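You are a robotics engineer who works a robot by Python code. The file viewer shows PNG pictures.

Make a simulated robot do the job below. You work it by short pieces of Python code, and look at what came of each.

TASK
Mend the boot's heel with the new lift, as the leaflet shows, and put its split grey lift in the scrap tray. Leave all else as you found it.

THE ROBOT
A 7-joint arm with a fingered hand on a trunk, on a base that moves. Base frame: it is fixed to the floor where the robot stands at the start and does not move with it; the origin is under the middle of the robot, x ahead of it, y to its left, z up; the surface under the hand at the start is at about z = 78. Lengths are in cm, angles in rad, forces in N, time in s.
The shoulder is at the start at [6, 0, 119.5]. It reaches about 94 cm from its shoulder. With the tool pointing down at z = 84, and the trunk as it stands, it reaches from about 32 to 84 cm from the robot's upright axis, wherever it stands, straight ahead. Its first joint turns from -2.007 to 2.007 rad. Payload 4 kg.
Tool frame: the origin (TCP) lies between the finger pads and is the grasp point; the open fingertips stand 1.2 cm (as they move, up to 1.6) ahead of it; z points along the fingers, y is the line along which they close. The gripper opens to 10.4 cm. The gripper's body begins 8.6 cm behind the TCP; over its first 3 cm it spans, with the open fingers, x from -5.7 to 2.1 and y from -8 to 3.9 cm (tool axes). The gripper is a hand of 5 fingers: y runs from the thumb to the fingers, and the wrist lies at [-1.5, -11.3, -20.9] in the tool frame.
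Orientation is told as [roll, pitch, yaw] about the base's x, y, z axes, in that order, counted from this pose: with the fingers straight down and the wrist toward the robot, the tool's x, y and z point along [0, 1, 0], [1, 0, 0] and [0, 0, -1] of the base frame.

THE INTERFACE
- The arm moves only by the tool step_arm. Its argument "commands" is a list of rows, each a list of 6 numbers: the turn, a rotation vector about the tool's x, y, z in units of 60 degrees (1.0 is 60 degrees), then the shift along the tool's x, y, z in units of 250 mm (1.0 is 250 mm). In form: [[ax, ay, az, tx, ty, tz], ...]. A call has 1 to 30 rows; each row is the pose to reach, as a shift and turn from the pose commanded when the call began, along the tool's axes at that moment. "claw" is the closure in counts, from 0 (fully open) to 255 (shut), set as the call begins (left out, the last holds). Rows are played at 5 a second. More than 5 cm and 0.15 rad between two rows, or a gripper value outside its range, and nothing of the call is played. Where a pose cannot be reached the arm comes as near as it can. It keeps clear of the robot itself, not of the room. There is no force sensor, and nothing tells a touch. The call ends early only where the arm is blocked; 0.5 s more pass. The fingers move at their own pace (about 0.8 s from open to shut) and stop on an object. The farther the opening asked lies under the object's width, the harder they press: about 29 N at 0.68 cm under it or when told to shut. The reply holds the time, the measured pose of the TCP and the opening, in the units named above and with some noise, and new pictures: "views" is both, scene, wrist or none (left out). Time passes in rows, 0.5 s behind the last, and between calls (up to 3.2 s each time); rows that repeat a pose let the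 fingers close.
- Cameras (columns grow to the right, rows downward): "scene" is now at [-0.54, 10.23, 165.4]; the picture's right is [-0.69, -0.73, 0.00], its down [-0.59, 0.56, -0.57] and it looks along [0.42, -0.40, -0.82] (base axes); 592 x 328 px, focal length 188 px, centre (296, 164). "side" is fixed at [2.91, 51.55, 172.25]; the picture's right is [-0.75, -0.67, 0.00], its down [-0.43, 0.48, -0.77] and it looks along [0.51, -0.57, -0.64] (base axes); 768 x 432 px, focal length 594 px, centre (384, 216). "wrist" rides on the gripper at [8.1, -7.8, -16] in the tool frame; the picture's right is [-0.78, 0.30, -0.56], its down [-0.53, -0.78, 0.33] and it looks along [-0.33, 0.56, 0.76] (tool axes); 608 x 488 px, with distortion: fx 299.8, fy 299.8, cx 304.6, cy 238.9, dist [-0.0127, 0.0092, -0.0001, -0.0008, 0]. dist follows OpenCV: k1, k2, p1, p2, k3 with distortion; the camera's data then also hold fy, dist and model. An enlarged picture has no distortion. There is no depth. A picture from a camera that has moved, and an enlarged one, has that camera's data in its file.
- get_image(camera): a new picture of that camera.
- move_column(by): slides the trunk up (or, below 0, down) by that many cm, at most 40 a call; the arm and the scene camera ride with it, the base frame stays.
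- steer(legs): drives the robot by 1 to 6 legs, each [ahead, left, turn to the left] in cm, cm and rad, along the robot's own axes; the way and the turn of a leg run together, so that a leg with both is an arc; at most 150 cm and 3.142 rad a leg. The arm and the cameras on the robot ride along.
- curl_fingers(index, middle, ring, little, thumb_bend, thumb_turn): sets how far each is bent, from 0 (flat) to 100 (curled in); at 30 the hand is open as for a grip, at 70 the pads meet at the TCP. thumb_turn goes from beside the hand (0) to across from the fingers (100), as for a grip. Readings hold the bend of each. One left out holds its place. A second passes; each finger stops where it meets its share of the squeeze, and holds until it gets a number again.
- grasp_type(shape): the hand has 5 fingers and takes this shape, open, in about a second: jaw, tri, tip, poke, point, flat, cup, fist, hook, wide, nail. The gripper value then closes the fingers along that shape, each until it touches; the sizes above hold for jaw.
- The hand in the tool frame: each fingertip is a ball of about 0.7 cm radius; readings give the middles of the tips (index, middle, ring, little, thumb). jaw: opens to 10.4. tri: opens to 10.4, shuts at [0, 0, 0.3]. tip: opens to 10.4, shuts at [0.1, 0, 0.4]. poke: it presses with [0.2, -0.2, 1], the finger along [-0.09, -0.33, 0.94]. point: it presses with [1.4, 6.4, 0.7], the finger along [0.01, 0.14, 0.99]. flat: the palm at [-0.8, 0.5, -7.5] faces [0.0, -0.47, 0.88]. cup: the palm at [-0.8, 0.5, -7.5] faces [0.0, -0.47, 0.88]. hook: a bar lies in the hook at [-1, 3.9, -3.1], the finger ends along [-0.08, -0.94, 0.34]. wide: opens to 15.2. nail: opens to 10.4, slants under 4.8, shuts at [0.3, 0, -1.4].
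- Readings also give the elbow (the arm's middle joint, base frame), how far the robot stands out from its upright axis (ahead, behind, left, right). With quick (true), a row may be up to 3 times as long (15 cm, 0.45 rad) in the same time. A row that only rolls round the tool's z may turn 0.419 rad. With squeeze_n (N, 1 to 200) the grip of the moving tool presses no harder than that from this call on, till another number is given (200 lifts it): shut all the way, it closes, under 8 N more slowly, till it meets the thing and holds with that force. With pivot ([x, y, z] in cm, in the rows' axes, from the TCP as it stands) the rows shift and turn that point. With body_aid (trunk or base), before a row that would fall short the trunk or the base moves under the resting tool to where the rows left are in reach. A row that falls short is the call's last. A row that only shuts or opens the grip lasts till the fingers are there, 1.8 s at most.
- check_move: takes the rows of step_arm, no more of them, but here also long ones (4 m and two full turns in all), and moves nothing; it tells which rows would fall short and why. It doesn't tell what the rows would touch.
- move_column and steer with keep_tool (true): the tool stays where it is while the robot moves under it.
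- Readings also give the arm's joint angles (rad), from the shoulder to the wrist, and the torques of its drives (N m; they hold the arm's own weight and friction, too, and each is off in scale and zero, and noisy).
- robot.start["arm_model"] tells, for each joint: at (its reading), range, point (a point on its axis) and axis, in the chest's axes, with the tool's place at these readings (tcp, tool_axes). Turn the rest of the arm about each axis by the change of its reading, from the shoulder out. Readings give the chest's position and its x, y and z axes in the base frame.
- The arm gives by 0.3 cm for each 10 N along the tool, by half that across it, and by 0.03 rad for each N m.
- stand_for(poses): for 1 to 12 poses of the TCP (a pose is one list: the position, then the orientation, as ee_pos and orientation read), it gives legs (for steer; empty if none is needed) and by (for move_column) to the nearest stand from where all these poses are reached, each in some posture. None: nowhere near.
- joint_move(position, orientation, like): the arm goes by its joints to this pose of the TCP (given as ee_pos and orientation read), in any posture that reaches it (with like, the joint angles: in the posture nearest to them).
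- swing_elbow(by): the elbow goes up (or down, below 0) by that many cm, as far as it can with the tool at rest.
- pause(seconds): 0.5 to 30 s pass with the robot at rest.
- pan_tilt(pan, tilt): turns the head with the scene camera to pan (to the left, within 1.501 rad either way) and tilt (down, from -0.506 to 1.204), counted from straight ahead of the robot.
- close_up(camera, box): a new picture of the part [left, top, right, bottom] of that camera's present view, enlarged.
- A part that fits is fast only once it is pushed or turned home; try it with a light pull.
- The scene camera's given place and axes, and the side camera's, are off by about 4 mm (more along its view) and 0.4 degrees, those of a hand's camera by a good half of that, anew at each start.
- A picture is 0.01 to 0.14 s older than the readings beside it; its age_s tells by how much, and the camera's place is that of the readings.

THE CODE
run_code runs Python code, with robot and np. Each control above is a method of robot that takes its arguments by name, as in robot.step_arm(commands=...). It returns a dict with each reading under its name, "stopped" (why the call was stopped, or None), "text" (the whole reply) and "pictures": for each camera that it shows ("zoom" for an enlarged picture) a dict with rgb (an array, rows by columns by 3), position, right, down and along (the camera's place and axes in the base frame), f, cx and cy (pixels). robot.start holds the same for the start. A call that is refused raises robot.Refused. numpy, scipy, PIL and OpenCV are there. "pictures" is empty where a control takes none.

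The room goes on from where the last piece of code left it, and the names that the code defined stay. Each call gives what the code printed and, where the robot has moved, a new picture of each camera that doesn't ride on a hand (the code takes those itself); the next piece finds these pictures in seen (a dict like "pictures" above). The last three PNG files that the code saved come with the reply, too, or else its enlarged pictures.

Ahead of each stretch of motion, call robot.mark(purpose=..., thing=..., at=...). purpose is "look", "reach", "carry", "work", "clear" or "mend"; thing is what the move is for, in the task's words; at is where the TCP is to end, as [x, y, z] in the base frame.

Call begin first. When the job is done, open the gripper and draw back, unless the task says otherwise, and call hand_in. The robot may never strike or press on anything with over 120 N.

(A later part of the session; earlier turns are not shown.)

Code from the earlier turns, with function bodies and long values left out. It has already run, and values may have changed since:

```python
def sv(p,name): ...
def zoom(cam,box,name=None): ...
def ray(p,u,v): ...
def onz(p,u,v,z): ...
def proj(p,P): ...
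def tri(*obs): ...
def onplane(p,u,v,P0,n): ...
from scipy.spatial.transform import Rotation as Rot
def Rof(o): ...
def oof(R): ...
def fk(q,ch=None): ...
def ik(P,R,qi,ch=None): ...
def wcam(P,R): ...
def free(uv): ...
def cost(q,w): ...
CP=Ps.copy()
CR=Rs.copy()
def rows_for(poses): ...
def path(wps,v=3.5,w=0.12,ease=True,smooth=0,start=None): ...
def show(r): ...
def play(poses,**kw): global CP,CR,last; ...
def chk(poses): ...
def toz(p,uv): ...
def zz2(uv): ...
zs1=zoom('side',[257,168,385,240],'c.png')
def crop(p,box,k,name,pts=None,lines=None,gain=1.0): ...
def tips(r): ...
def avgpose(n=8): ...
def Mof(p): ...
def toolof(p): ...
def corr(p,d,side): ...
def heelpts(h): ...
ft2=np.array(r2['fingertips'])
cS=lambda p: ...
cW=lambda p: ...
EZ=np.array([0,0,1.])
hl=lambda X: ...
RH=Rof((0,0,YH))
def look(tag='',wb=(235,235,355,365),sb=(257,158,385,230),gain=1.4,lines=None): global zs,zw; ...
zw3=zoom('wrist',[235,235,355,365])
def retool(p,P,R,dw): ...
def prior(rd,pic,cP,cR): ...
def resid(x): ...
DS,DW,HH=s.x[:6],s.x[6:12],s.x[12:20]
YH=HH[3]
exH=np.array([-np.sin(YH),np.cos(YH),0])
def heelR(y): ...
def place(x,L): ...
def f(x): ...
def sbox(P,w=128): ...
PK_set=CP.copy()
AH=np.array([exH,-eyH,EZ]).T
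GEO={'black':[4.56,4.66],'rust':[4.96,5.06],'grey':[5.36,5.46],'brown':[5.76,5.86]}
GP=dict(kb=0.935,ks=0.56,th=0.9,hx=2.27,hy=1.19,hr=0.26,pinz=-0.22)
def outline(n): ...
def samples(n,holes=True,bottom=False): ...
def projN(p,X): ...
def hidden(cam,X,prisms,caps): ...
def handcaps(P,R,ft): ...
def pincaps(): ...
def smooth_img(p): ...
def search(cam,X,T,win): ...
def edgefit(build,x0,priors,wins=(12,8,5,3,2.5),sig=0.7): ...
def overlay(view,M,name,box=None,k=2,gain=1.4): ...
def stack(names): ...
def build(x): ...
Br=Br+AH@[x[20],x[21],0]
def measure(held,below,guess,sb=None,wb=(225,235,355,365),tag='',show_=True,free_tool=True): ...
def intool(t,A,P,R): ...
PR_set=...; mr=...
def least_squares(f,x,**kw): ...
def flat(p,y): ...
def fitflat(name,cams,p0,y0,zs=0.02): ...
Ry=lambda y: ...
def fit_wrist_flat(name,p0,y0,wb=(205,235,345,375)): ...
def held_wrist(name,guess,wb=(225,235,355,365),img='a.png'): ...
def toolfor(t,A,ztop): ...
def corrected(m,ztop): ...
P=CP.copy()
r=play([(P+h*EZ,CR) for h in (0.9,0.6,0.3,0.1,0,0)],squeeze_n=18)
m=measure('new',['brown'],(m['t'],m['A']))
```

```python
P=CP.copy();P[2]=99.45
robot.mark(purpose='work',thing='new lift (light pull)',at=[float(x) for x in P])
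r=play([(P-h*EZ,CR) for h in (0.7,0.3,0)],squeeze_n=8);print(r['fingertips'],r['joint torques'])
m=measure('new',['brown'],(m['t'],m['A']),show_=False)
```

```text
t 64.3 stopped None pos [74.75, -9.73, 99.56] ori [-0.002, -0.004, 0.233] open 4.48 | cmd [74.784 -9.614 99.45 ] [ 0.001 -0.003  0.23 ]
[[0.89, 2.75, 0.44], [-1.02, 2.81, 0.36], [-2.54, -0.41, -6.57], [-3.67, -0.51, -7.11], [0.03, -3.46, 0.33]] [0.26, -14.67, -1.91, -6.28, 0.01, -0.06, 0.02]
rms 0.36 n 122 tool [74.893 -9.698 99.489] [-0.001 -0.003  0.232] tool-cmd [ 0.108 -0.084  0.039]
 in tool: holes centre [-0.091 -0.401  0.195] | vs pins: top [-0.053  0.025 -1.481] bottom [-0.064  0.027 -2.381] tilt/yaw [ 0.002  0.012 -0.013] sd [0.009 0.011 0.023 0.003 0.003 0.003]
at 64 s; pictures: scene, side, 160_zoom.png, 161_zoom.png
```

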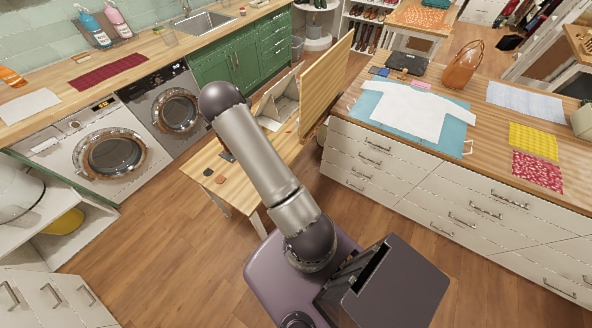

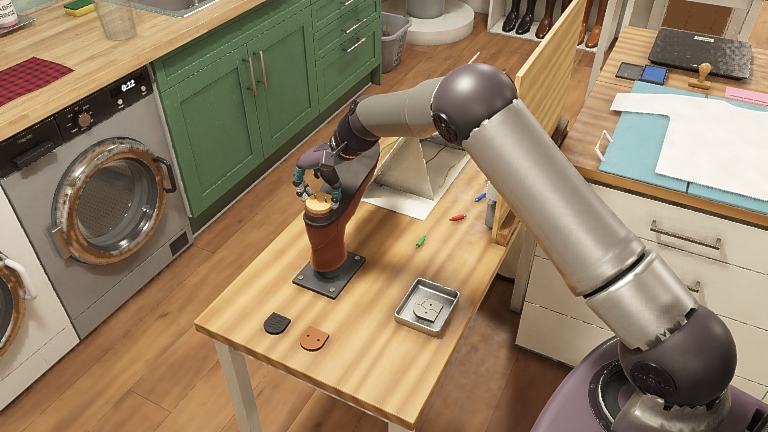

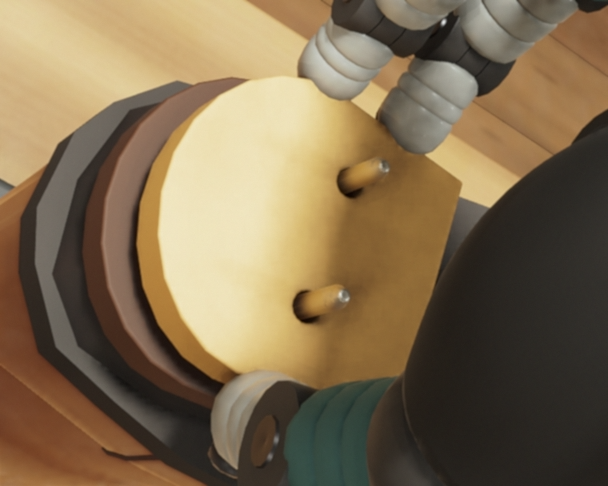

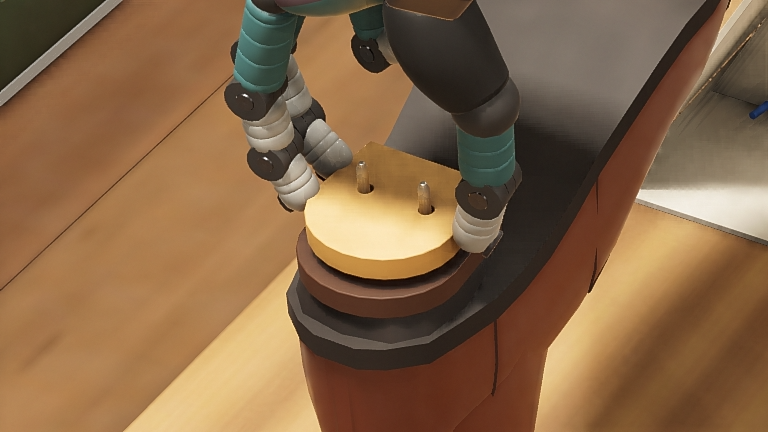

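```python
P,R=corrected(m,-1.89);R=CR;P=P-0.2*EZ
robot.mark(purpose='work',thing='new lift onto the heel pins',at=[float(x) for x in P])
r=play([(P+h*EZ,R) for h in (0.35,0.1,0)])
robot.mark(purpose='clear',thing='new lift',at=[float(x) for x in P])
r=play([(P+0.1*EZ,R)]*2,claw=86)
m_new=measure('new',['brown'],(m['t'],m['A']),show_=False)
PRG=PR_set.copy();PRG[2]=79.05
ps=path([(CP+3.8*EZ,R),(np.array([71.5,-2.5,102.8]),RH),(np.array([64.6,4.0,94.]),RH),(PRG+3*EZ,RH)],v=3.6,smooth=1)
ps+=[(PRG+h*EZ,RH) for h in (1.7,0.7,0.2,0)]
print([p.round(1) for p,_ in ps])
robot.mark(purpose='reach',thing='rust lift',at=[float(x) for x in PRG])
r=play(ps,claw=92)
m=measure('rust',None,intool(mr['P']+mr['R']@mr['t'],mr['Aw'],CP,CR));print(r['fingertips'])
```

```text
t 65.3 stopped None pos [74.76, -9.71, 99.09] ori [-0.004, -0.006, 0.233] open 4.5 | cmd [74.767 -9.55  98.843] [ 0.001 -0.003  0.23 ]
t 66.9 stopped None pos [74.6, -9.49, 99.01] ori [-0.002, -0.004, 0.233] open 6.92 | cmd [74.767 -9.55  98.943] [ 0.001 -0.003  0.23 ]
rms 0.34 n 160 tool [74.786 -9.551 98.987] [-0.001 -0.002  0.232] tool-cmd [ 0.019 -0.001  0.044]
 in tool: holes centre [-0.211 -0.336  0.115] | vs pins: top [-0.005  0.03  -1.903] bottom [-0.011  0.029 -2.803] tilt/yaw [-0.001  0.006 -0.   ] sd [0.009 0.009 0.02  0.003 0.002 0.002]
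[array([ 74.8,  -9.5, 100.4]), array([ 74.4,  -8.9, 102. ]), array([ 73.5,  -6.7, 102.7]), array([ 72.1,  -4. , 102.5]), array([ 70.5,  -1.7, 101.3]), array([68.8,  0. , 99.4]), array([67.1,  1.7, 97.1]), array([65.5,  3.1, 94.8]), array([64.6,  3.9, 92. ]), array([64.2,  4.3, 88.9]), array([63.9,  4.4, 85.8]), array([63.7,  4.5, 83.5]), array([63.6,  4.6, 82. ]), array([63.6,  4.6, 80.8]), array([63.6,  4.6, 79.8]), array([63.6,  4.6, 79.2]), array([63.6,  4.6, 79. ])]
t 70.8 stopped None pos [63.49, 4.64, 79.28] ori [-0.001, 0.0, 0.251] open 6.58 | cmd [63.6   4.6  79.05] [0.   0.   0.25]
rms 0.32 n 128 tool [63.506  4.535 79.192] [-0.001  0.001  0.25 ] tool-cmd [-0.094 -0.065  0.142]
 in tool: holes centre [ 0.061 -0.108  0.185] | vs pins: top [ 16.709   7.219 -21.767] bottom [ 16.719   7.216 -22.667] tilt/yaw [-0.003 -0.011  0.004] sd [0.012 0.012 0.025 0.003 0.003 0.002]
[[0.76, 4.03, 0.44], [-0.93, 3.94, 0.4], [-2.49, -0.75, -5.46], [-3.66, -0.82, -6.18], [0.06, -4.11, 0.34]]
at 71 s; pictures: scene, side, a.png, b.png
```

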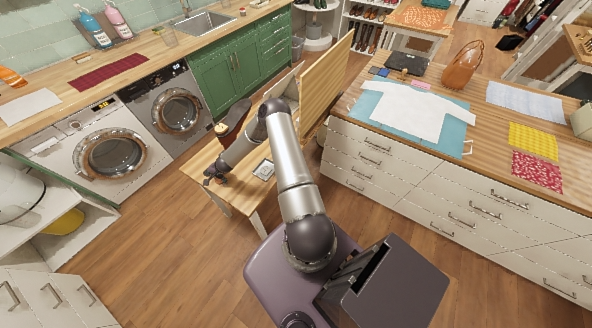

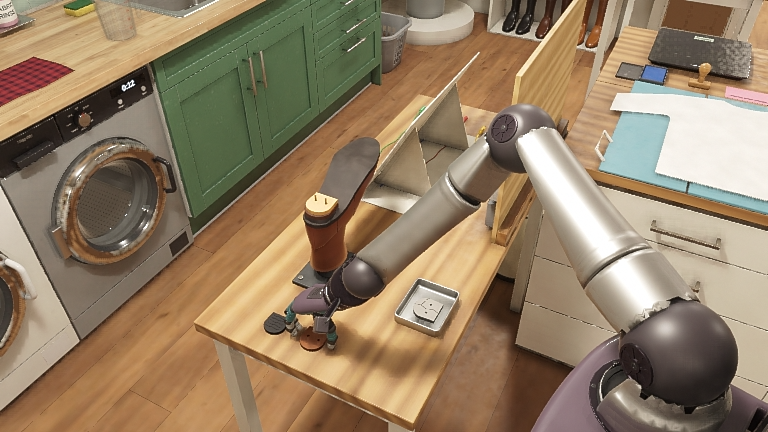

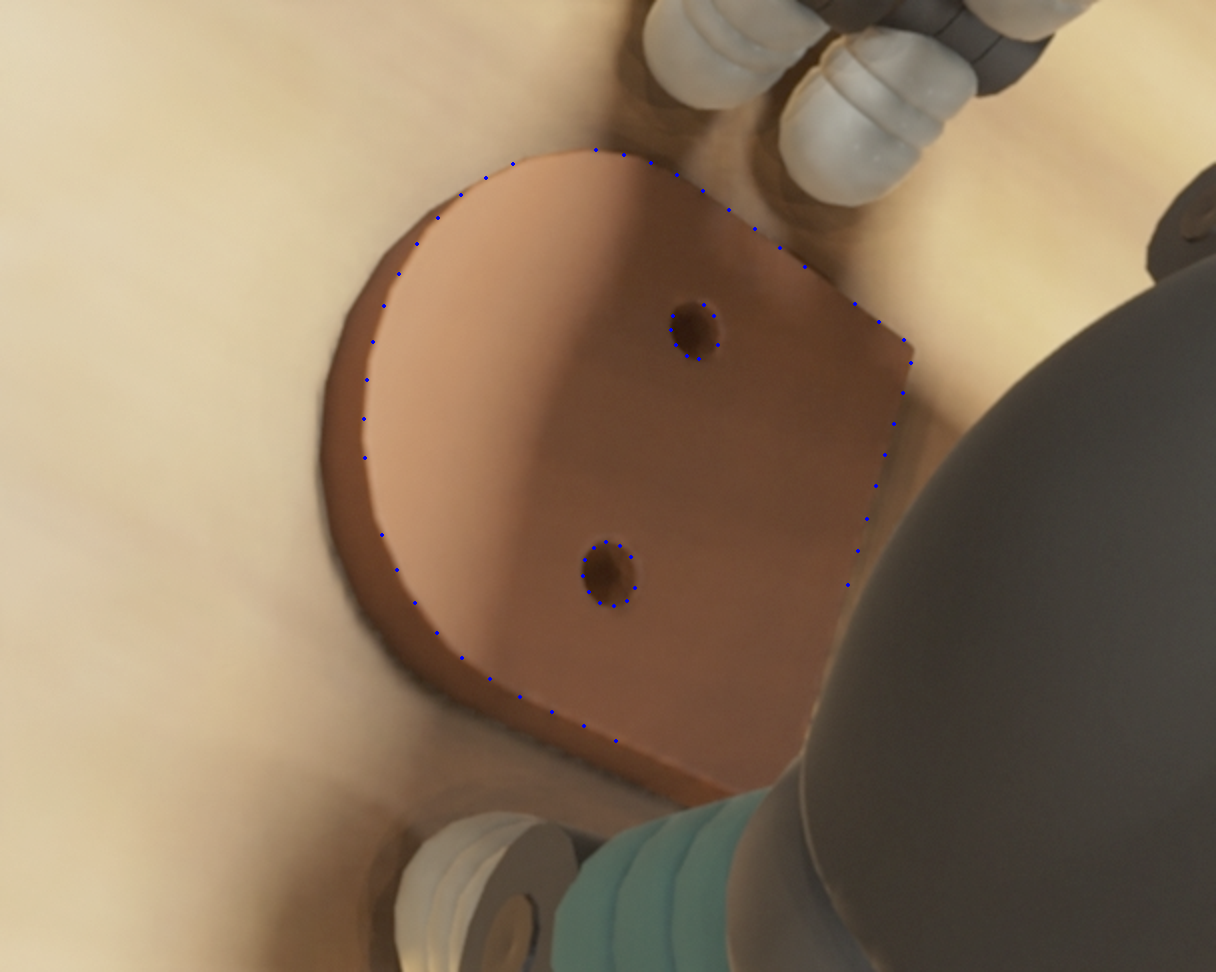

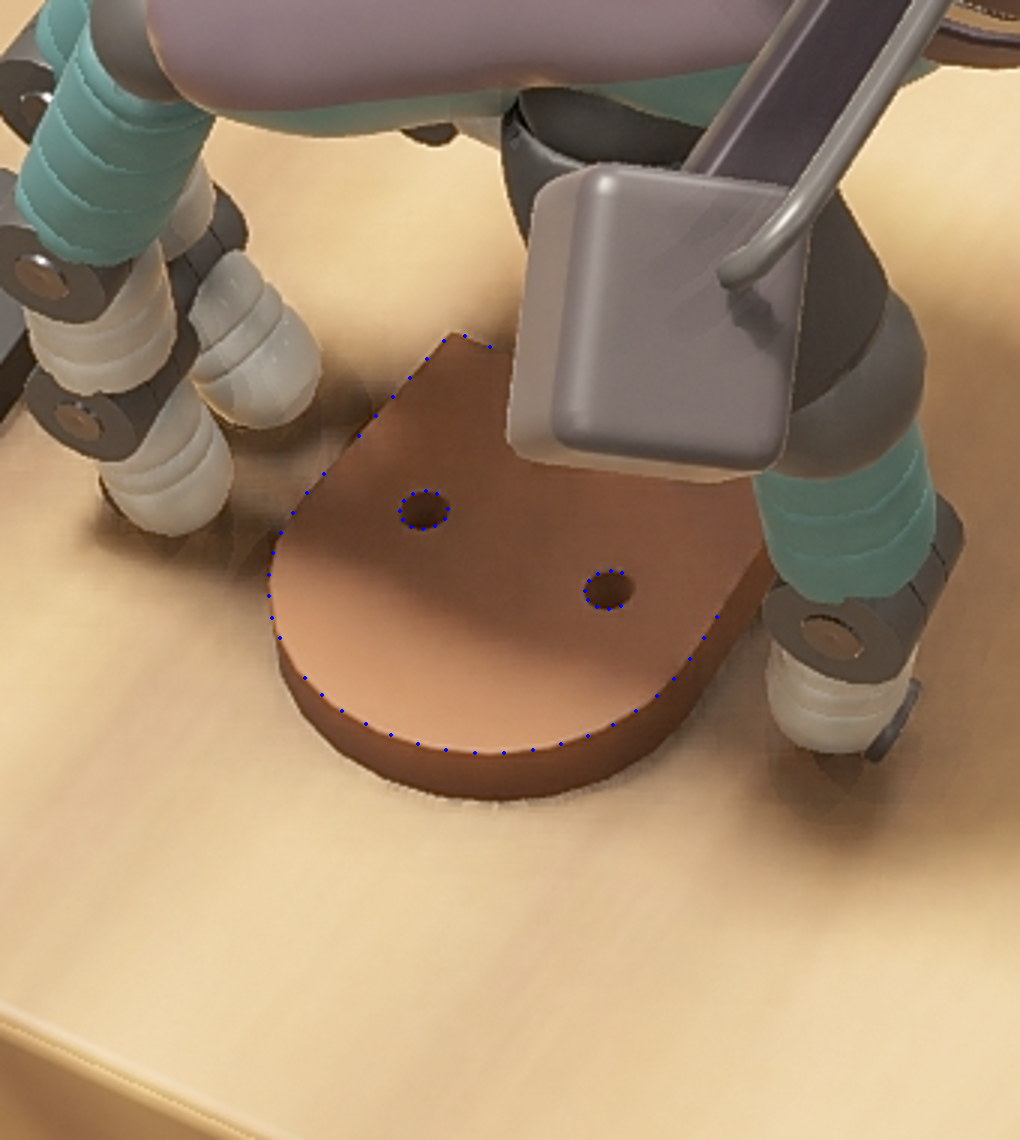

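```python
robot.mark(purpose='reach',thing='rust lift',at=[float(x) for x in CP])
r=play([(CP,RH)]*4,claw=255,squeeze_n=8);print(r['fingertips'])
m=measure('rust',None,(m['t'],m['A']),show_=False)
hc=m['t']+m['A']@[GP['hx'],0,0];tl=Rot.from_matrix(m['A']@(RH.T@AH).T).magnitude()
if hc[2]<0.26 and tl<0.05 and 4.1<r['opening']<4.7:
    PA,RA=toolfor(m['t'],m['A'],GP['pinz']+0.6+0.9);print(PA,oof(RA))
    P0=CP.copy();ps=[(P0+h*EZ,RH) for h in (0.15,0.7,1.6)]
    ps+=path([(P0+[0.8,-0.6,14],RH),(np.array([69.5,-1.0,102.6]),RA),(PA+1.6*EZ,RA)],v=3.3,smooth=1,start=ps[-1])
    ps+=[(PA+h*EZ,RA) for h in (0.9,0.3,0)]
    print([p.round(1) for p,_ in ps])
    robot.mark(purpose='carry',thing='rust lift',at=[float(x) for x in PA])
    r=play(ps);print(r['fingertips'],r['joint torques'])
    m=measure('rust',['new','brown'],(m['t'],m['A']))
```

```text
t 72.7 stopped None pos [63.47, 4.59, 79.24] ori [-0.001, 0.0, 0.249] open 4.38 | cmd [63.6   4.6  79.05] [0.   0.   0.25]
[[0.94, 2.76, 0.4], [-0.71, 2.74, 0.36], [-2.59, -0.72, -5.96], [-3.58, -0.71, -6.63], [0.06, -3.21, 0.29]]
rms 0.35 n 106 tool [63.484  4.494 79.174] [-0.001  0.001  0.249] tool-cmd [-0.116 -0.106  0.124]
 in tool: holes centre [ 0.125 -0.23   0.147] | vs pins: top [ 16.741   7.371 -21.748] bottom [ 16.752   7.373 -22.648] tilt/yaw [ 0.002 -0.012  0.003] sd [0.014 0.015 0.031 0.004 0.004 0.003]
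[ 74.761  -9.881 102.114] [-0.013 -0.001  0.246]
[array([63.6,  4.6, 79.2]), array([63.6,  4.6, 79.8]), array([63.6,  4.6, 80.6]), array([63.7,  4.5, 82. ]), array([63.8,  4.4, 84.2]), array([64. ,  4.3, 87.1]), array([64.2,  4.1, 90.2]), array([64.8,  3.6, 93.1]), array([65.8,  2.6, 95.8]), array([67.2,  1.3, 98.2]), array([ 68.5,  -0.1, 100.6]), array([ 69.9,  -1.9, 102.3]), array([ 71.5,  -4.3, 103. ]), array([ 72.9,  -6.8, 103.3]), array([ 74.1,  -8.7, 103.6]), array([ 74.8,  -9.9, 103.7]), array([ 74.8,  -9.9, 103. ]), array([ 74.8,  -9.9, 102.4]), array([ 74.8,  -9.9, 102.1])]
t 77.2 stopped None pos [74.69, -9.9, 102.28] ori [-0.012, 0.001, 0.244] open 4.36 | cmd [ 74.761  -9.881 102.114] [-0.013 -0.001  0.246]
[[0.94, 2.76, 0.4], [-0.71, 2.74, 0.36], [-2.47, -0.49, -6.47], [-3.6, -0.48, -7.1], [-0.01, -3.12, 0.23]] [0.55, -14.3, -1.57, -7.27, 0.41, -0.39, 0.0]
rms 0.46 n 198 tool [ 74.784  -9.904 102.18 ] [-0.013  0.002  0.244] tool-cmd [ 0.022 -0.023  0.067]
 in tool: holes centre [ 0.122 -0.208  0.211] | vs pins: top [-0.022 -0.013  1.194] bottom [-0.018 -0.01   0.294] tilt/yaw [ 0.003 -0.004  0.001] sd [0.01  0.011 0.023 0.003 0.003 0.002]
at 77 s; pictures: scene, side, a.png, b.png
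```

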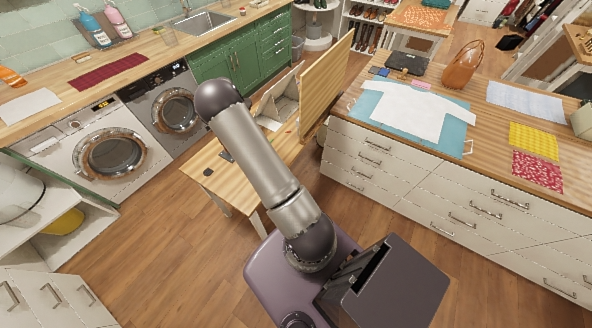

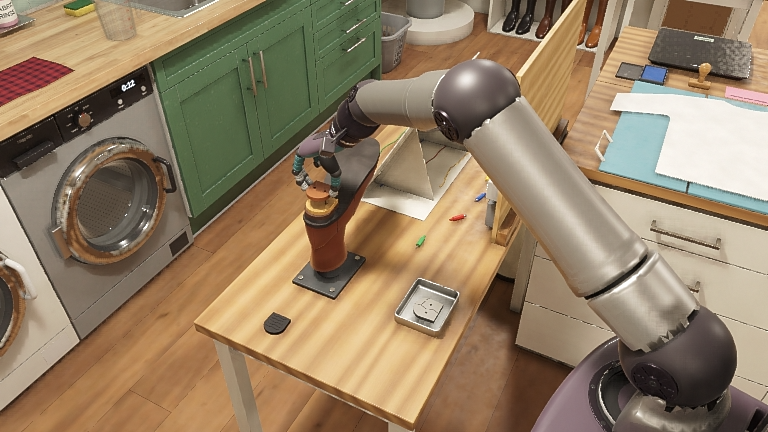

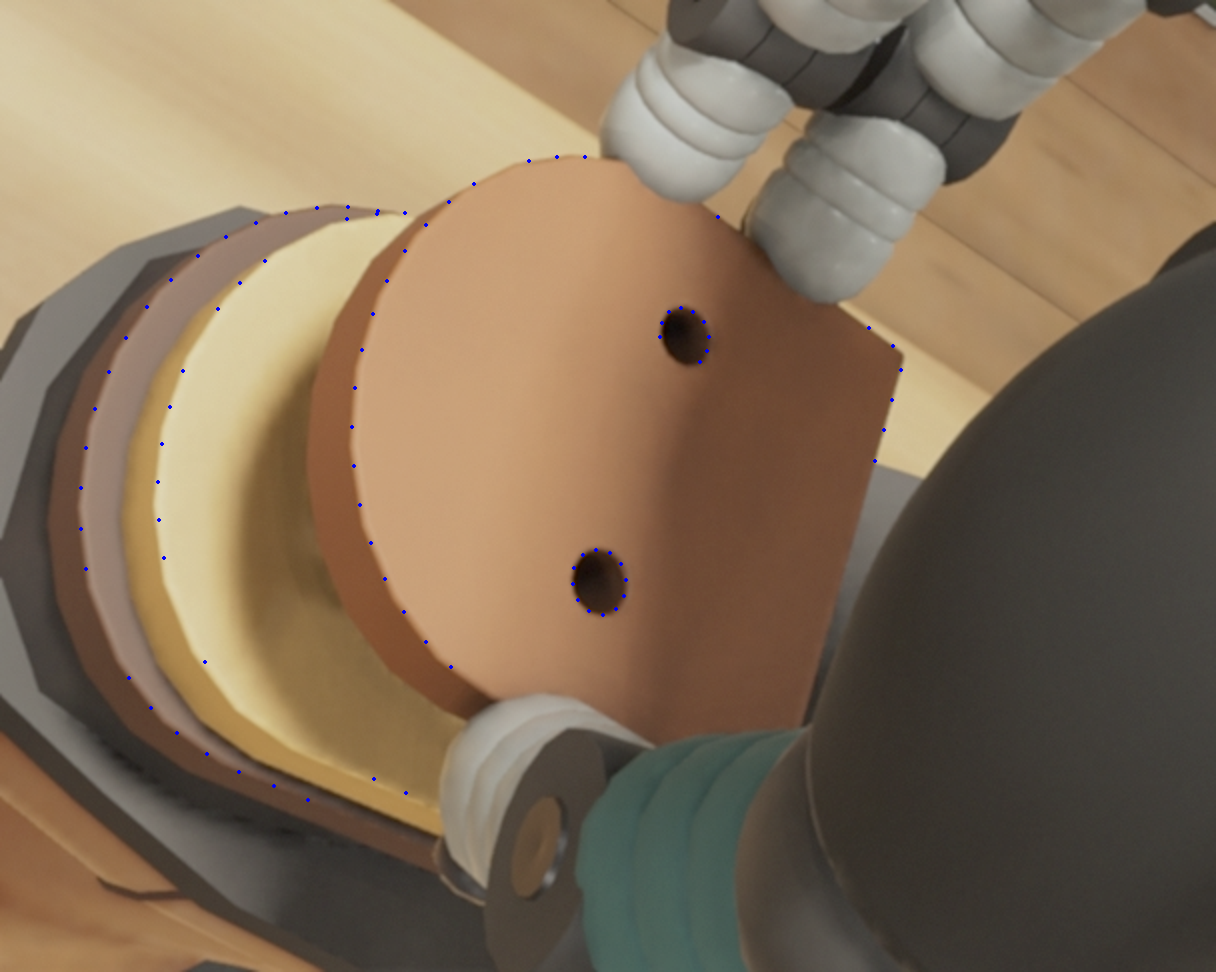

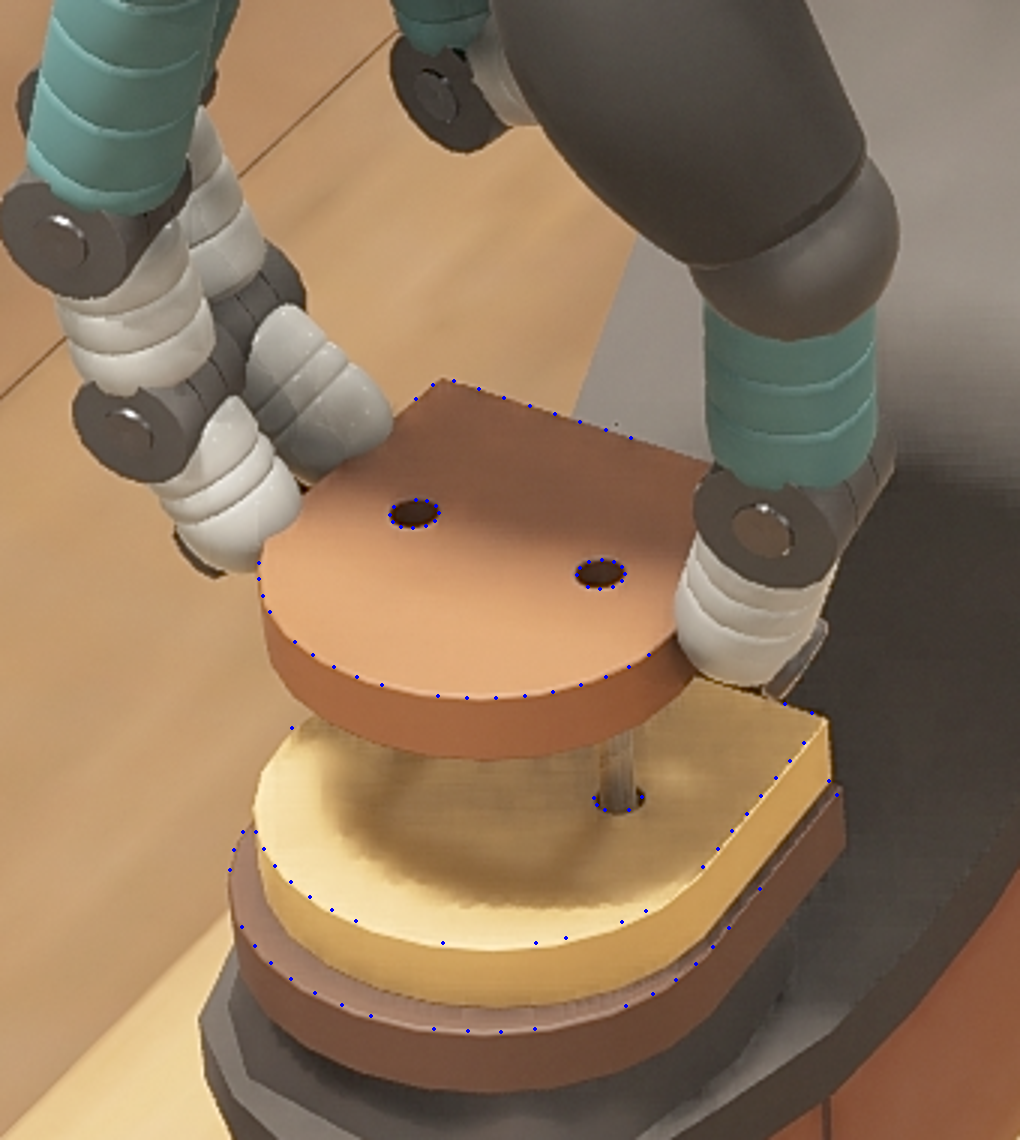

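```python
AIM=np.array([0.0,0.02,0])
P,R=corrected(m,-0.15);print(P,oof(R))
robot.mark(purpose='work',thing='rust lift onto the heel pins',at=[float(x) for x in P-1.05*EZ])
r=play([(P+h*EZ,R) for h in (1.1,0.8,0.6,0.4,0.2,0)])
m=measure('rust',['new','brown'],(m['t'],m['A']),show_=False)
if (m['c']-Br)[2]<0.0:
    P=CP.copy();P[2]+=-0.98-(m['c']-Br)[2]-0.35
    r=play([(P+h*EZ,R) for h in (0.8,0.45,0.2,0)]);print(r['joint torques'])
m=measure('rust',['new','brown'],(m['t'],m['A']))
```

```text
[ 74.723  -9.868 100.77 ] [-0.017 -0.004  0.246]
t 78.8 stopped None pos [74.59, -9.9, 100.82] ori [-0.019, -0.002, 0.241] open 4.36 | cmd [ 74.723  -9.868 100.77 ] [-0.017 -0.004  0.246]
rms 0.48 n 171 tool [ 74.808  -9.952 100.838] [-0.019 -0.002  0.243] tool-cmd [ 0.085 -0.084  0.067]
 in tool: holes centre [ 0.119 -0.203  0.222] | vs pins: top [-0.078 -0.03  -0.162] bottom [-0.082 -0.03  -1.062] tilt/yaw [-0.     0.004 -0.001] sd [0.011 0.012 0.025 0.004 0.003 0.003]
t 79.8 stopped None pos [74.79, -9.96, 99.89] ori [-0.018, -0.006, 0.244] open 4.36 | cmd [74.723 -9.868 99.602] [-0.017 -0.004  0.246]
[0.86, -12.69, -1.52, -6.36, 0.06, -0.33, -0.06]
rms 0.48 n 148 tool [74.826 -9.935 99.883] [-0.019 -0.004  0.244] tool-cmd [ 0.103 -0.067  0.281]
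 in tool: holes centre [ 0.129 -0.223  0.132] | vs pins: top [-0.055 -0.032 -1.026] bottom [-0.053 -0.034 -1.926] tilt/yaw [-0.002 -0.003 -0.   ] sd [0.011 0.012 0.025 0.004 0.003 0.003]
at 80 s; pictures: scene, side, a.png, b.png
```

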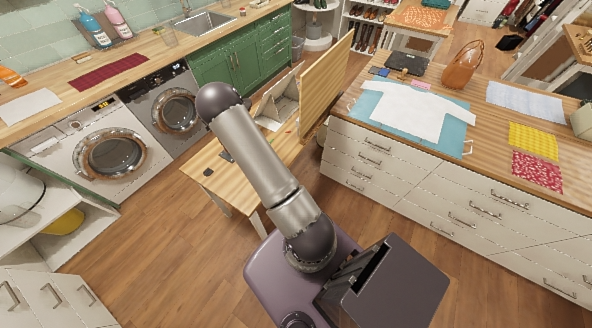

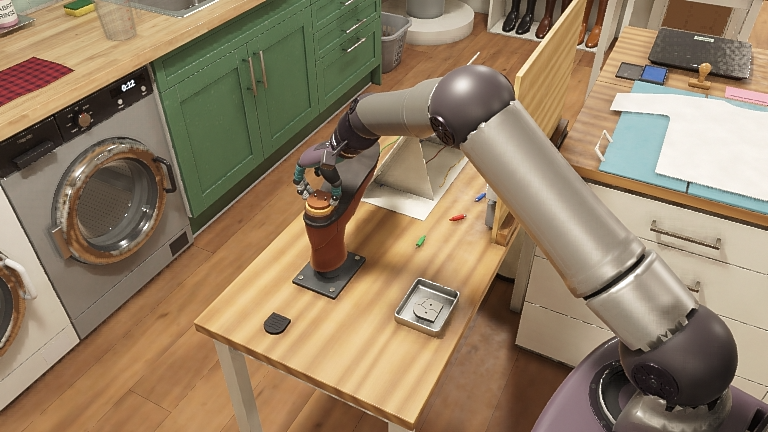

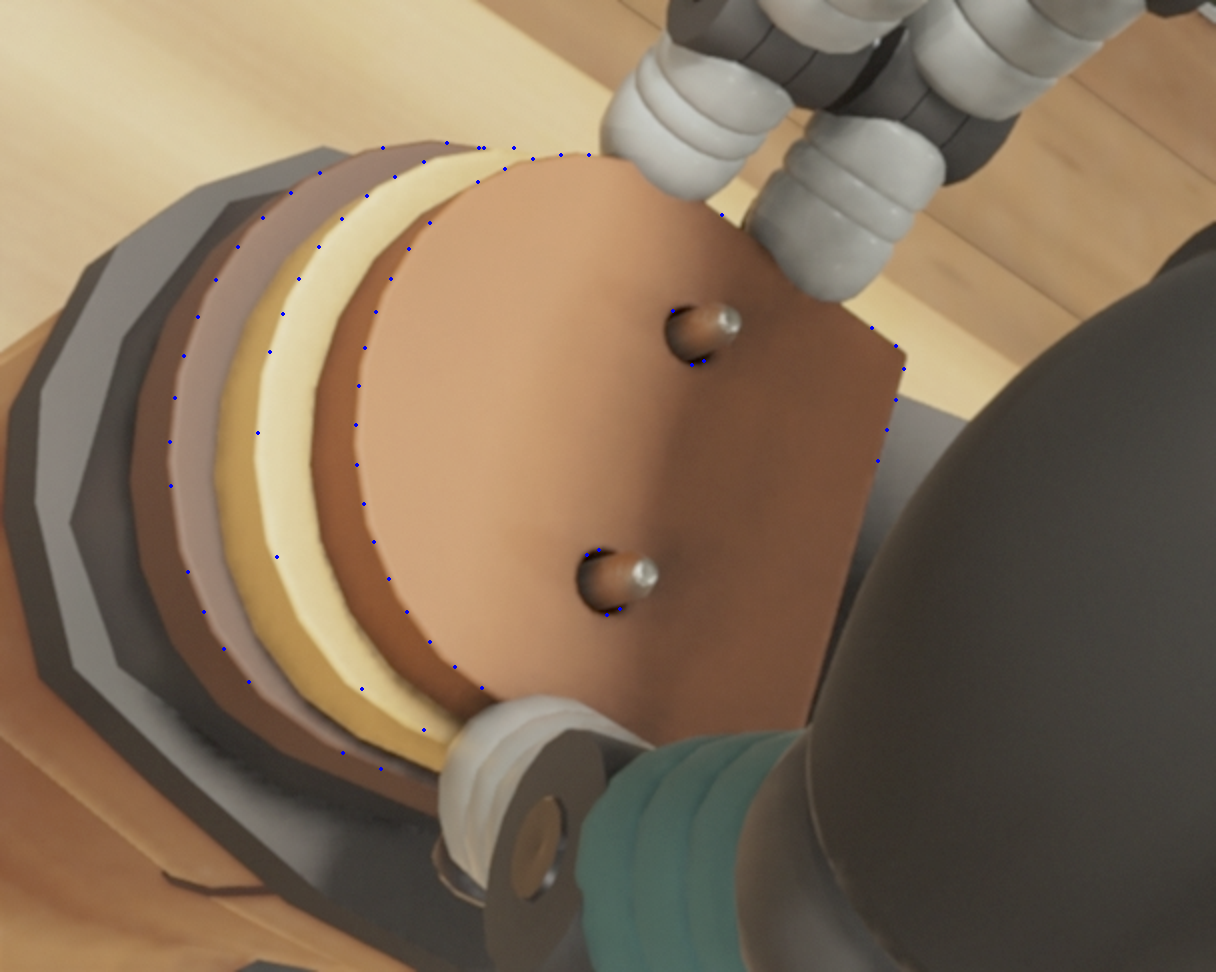

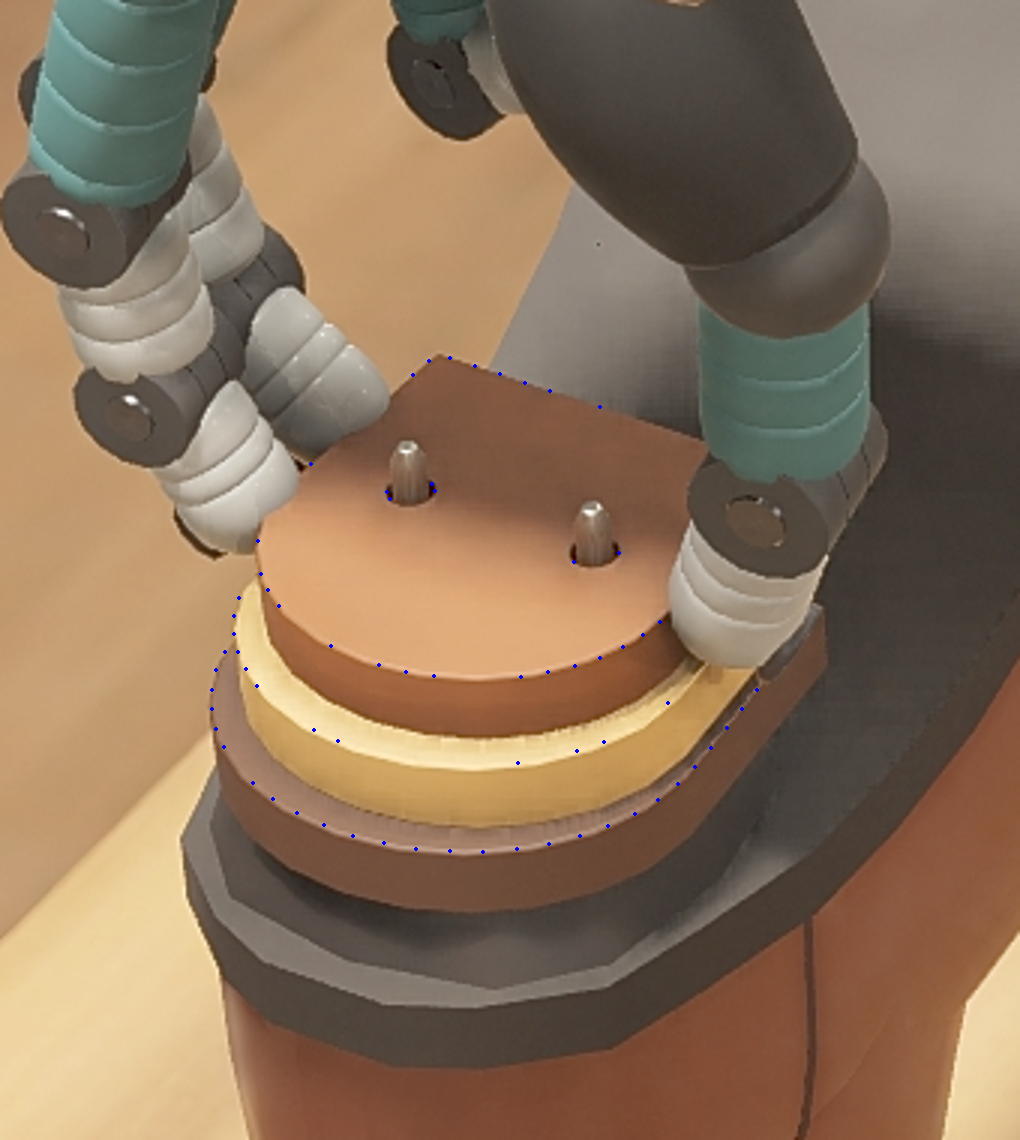

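```python
zk=cS(zoom('side',sbox([72.3,7.2,79])))
# black outline check against its first picture on the heel
cz1=cS(zs1);smooth_img(cz1);cw3=retool(zw3,*resid.TP[2],DW);smooth_img(cw3)
def b(x):
    GEO['black']=[x[0],x[1]];pc=[('black',(Br+AH@x[2:5],AH),True,False)];return [(cz1,pc,[]),(cw3,pc,handcaps(*resid.TP[2],ft2))]
x0=np.r_[4.56,4.69,0,0,0];xb=edgefit(b,x0,lambda x:(x-x0)/.1,wins=(6,4,2.5));b(xb);print('black on heel',xb,edgefit.rms);BLK0=xb[2:5].copy()
xk,V=fitflat('black',[(zk,[])],np.r_[(PK_set+(0.85-1.6)*exH)[:2],79.0],YH+np.pi/2);overlay(V[0],edgefit.M[0],'c.png',(250,100,520,330),3)
YK=xk[3]-np.pi/2;RK=Ry(YK);PK=np.r_[xk[:2],79.05]+2.05*RK[:,0]+0.12*RK[:,1]+[0.05,0.05,0];print(PK,YK)
```

```text
black on heel [ 4.639  4.705 -0.002 -0.005 -0.008] 0.3415137844561185
black [72.411  4.9   78.994  1.827] 0.35961739659355296 74
[72.058  6.963 79.05 ] 0.25610055148058697
at 80 s; pictures: c.png
```

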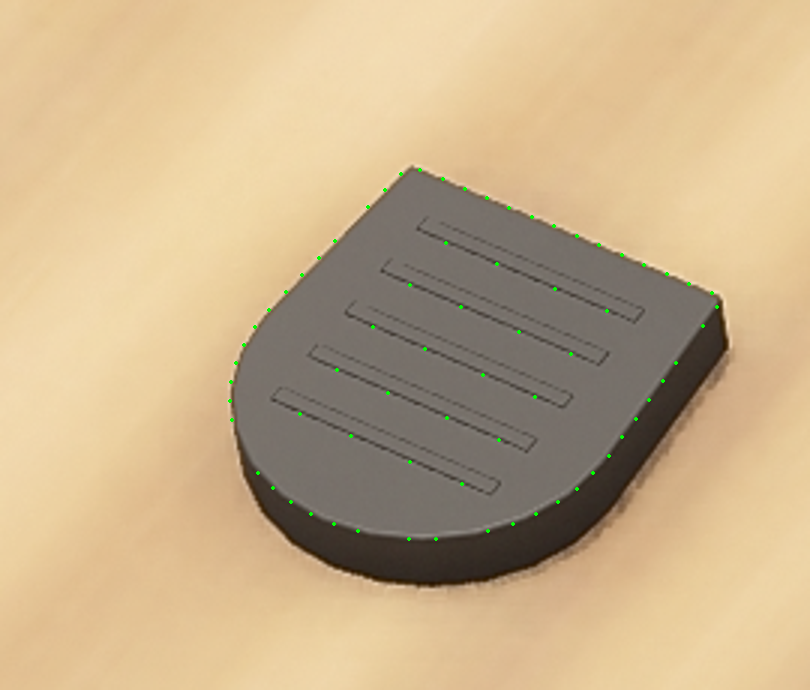

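```python
robot.mark(purpose='clear',thing='rust lift',at=[float(x) for x in CP])
R=CR;r=play([(CP+0.15*EZ,R)]*2,claw=95)
PK=PK+[0.03,0.17,0]
ps=path([(CP+3.2*EZ,R),(np.array([73.4,-1.0,102.8]),RK),(np.array([72.2,6.3,94.]),RK),(PK+3*EZ,RK)],v=3.6,smooth=1)
ps+=[(PK+h*EZ,RK) for h in (1.7,0.7,0.2,0)]
print([p.round(1) for p,_ in ps])
robot.mark(purpose='reach',thing='black top piece',at=[float(x) for x in PK])
r=play(ps,claw=100)
m=measure('black',None,intool(*flat(xk[:3]+[0.06,0.22,0],xk[3]),CP+[0,0,.12],CR));print(r['fingertips'])
zst=cS(zoom('side',[257,168,385,240]));crop(zst,(270,90,510,330),4,'c.png',gain=1)
```

```text
t 80.8 stopped None pos [74.72, -9.82, 99.82] ori [-0.018, -0.004, 0.244] open 6.51 | cmd [74.723 -9.868 99.752] [-0.017 -0.004  0.246]
[array([ 74.7,  -9.7, 101.2]), array([ 74.5,  -8.5, 102.4]), array([ 74.1,  -5.8, 102.9]), array([ 73.6,  -2.5, 102.4]), array([ 73.2,   0.3, 100.9]), array([72.8,  2.6, 98.5]), array([72.5,  4.6, 95.7]), array([72.2,  6. , 92.7]), array([72.2,  6.6, 89.4]), array([72.1,  6.9, 86.1]), array([72.1,  7. , 83.6]), array([72.1,  7.1, 82. ]), array([72.1,  7.1, 80.8]), array([72.1,  7.1, 79.8]), array([72.1,  7.1, 79.2]), array([72.1,  7.1, 79. ])]
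t 84.4 stopped None pos [72.14, 7.24, 79.08] ori [0.0, -0.001, 0.254] open 6.34 | cmd [72.088  7.133 79.05 ] [0.    0.    0.256]
rms 0.48 n 99 tool [72.061  7.239 79.076] [-0.001 -0.001  0.254] tool-cmd [-0.027  0.106  0.026]
 in tool: holes centre [-0.049 -0.274  0.067] | vs pins: top [ 17.09   -1.574 -21.765] bottom [ 17.093  -1.564 -22.665] tilt/yaw [ 0.011 -0.004  0.012] sd [0.015 0.017 0.033 0.004 0.004 0.003]
[[0.89, 3.91, 0.42], [-0.79, 3.89, 0.36], [-2.54, -0.65, -5.64], [-3.58, -0.78, -6.17], [0.04, -3.99, 0.25]]
at 84 s; pictures: scene, side, a.png, b.png, c.png
```

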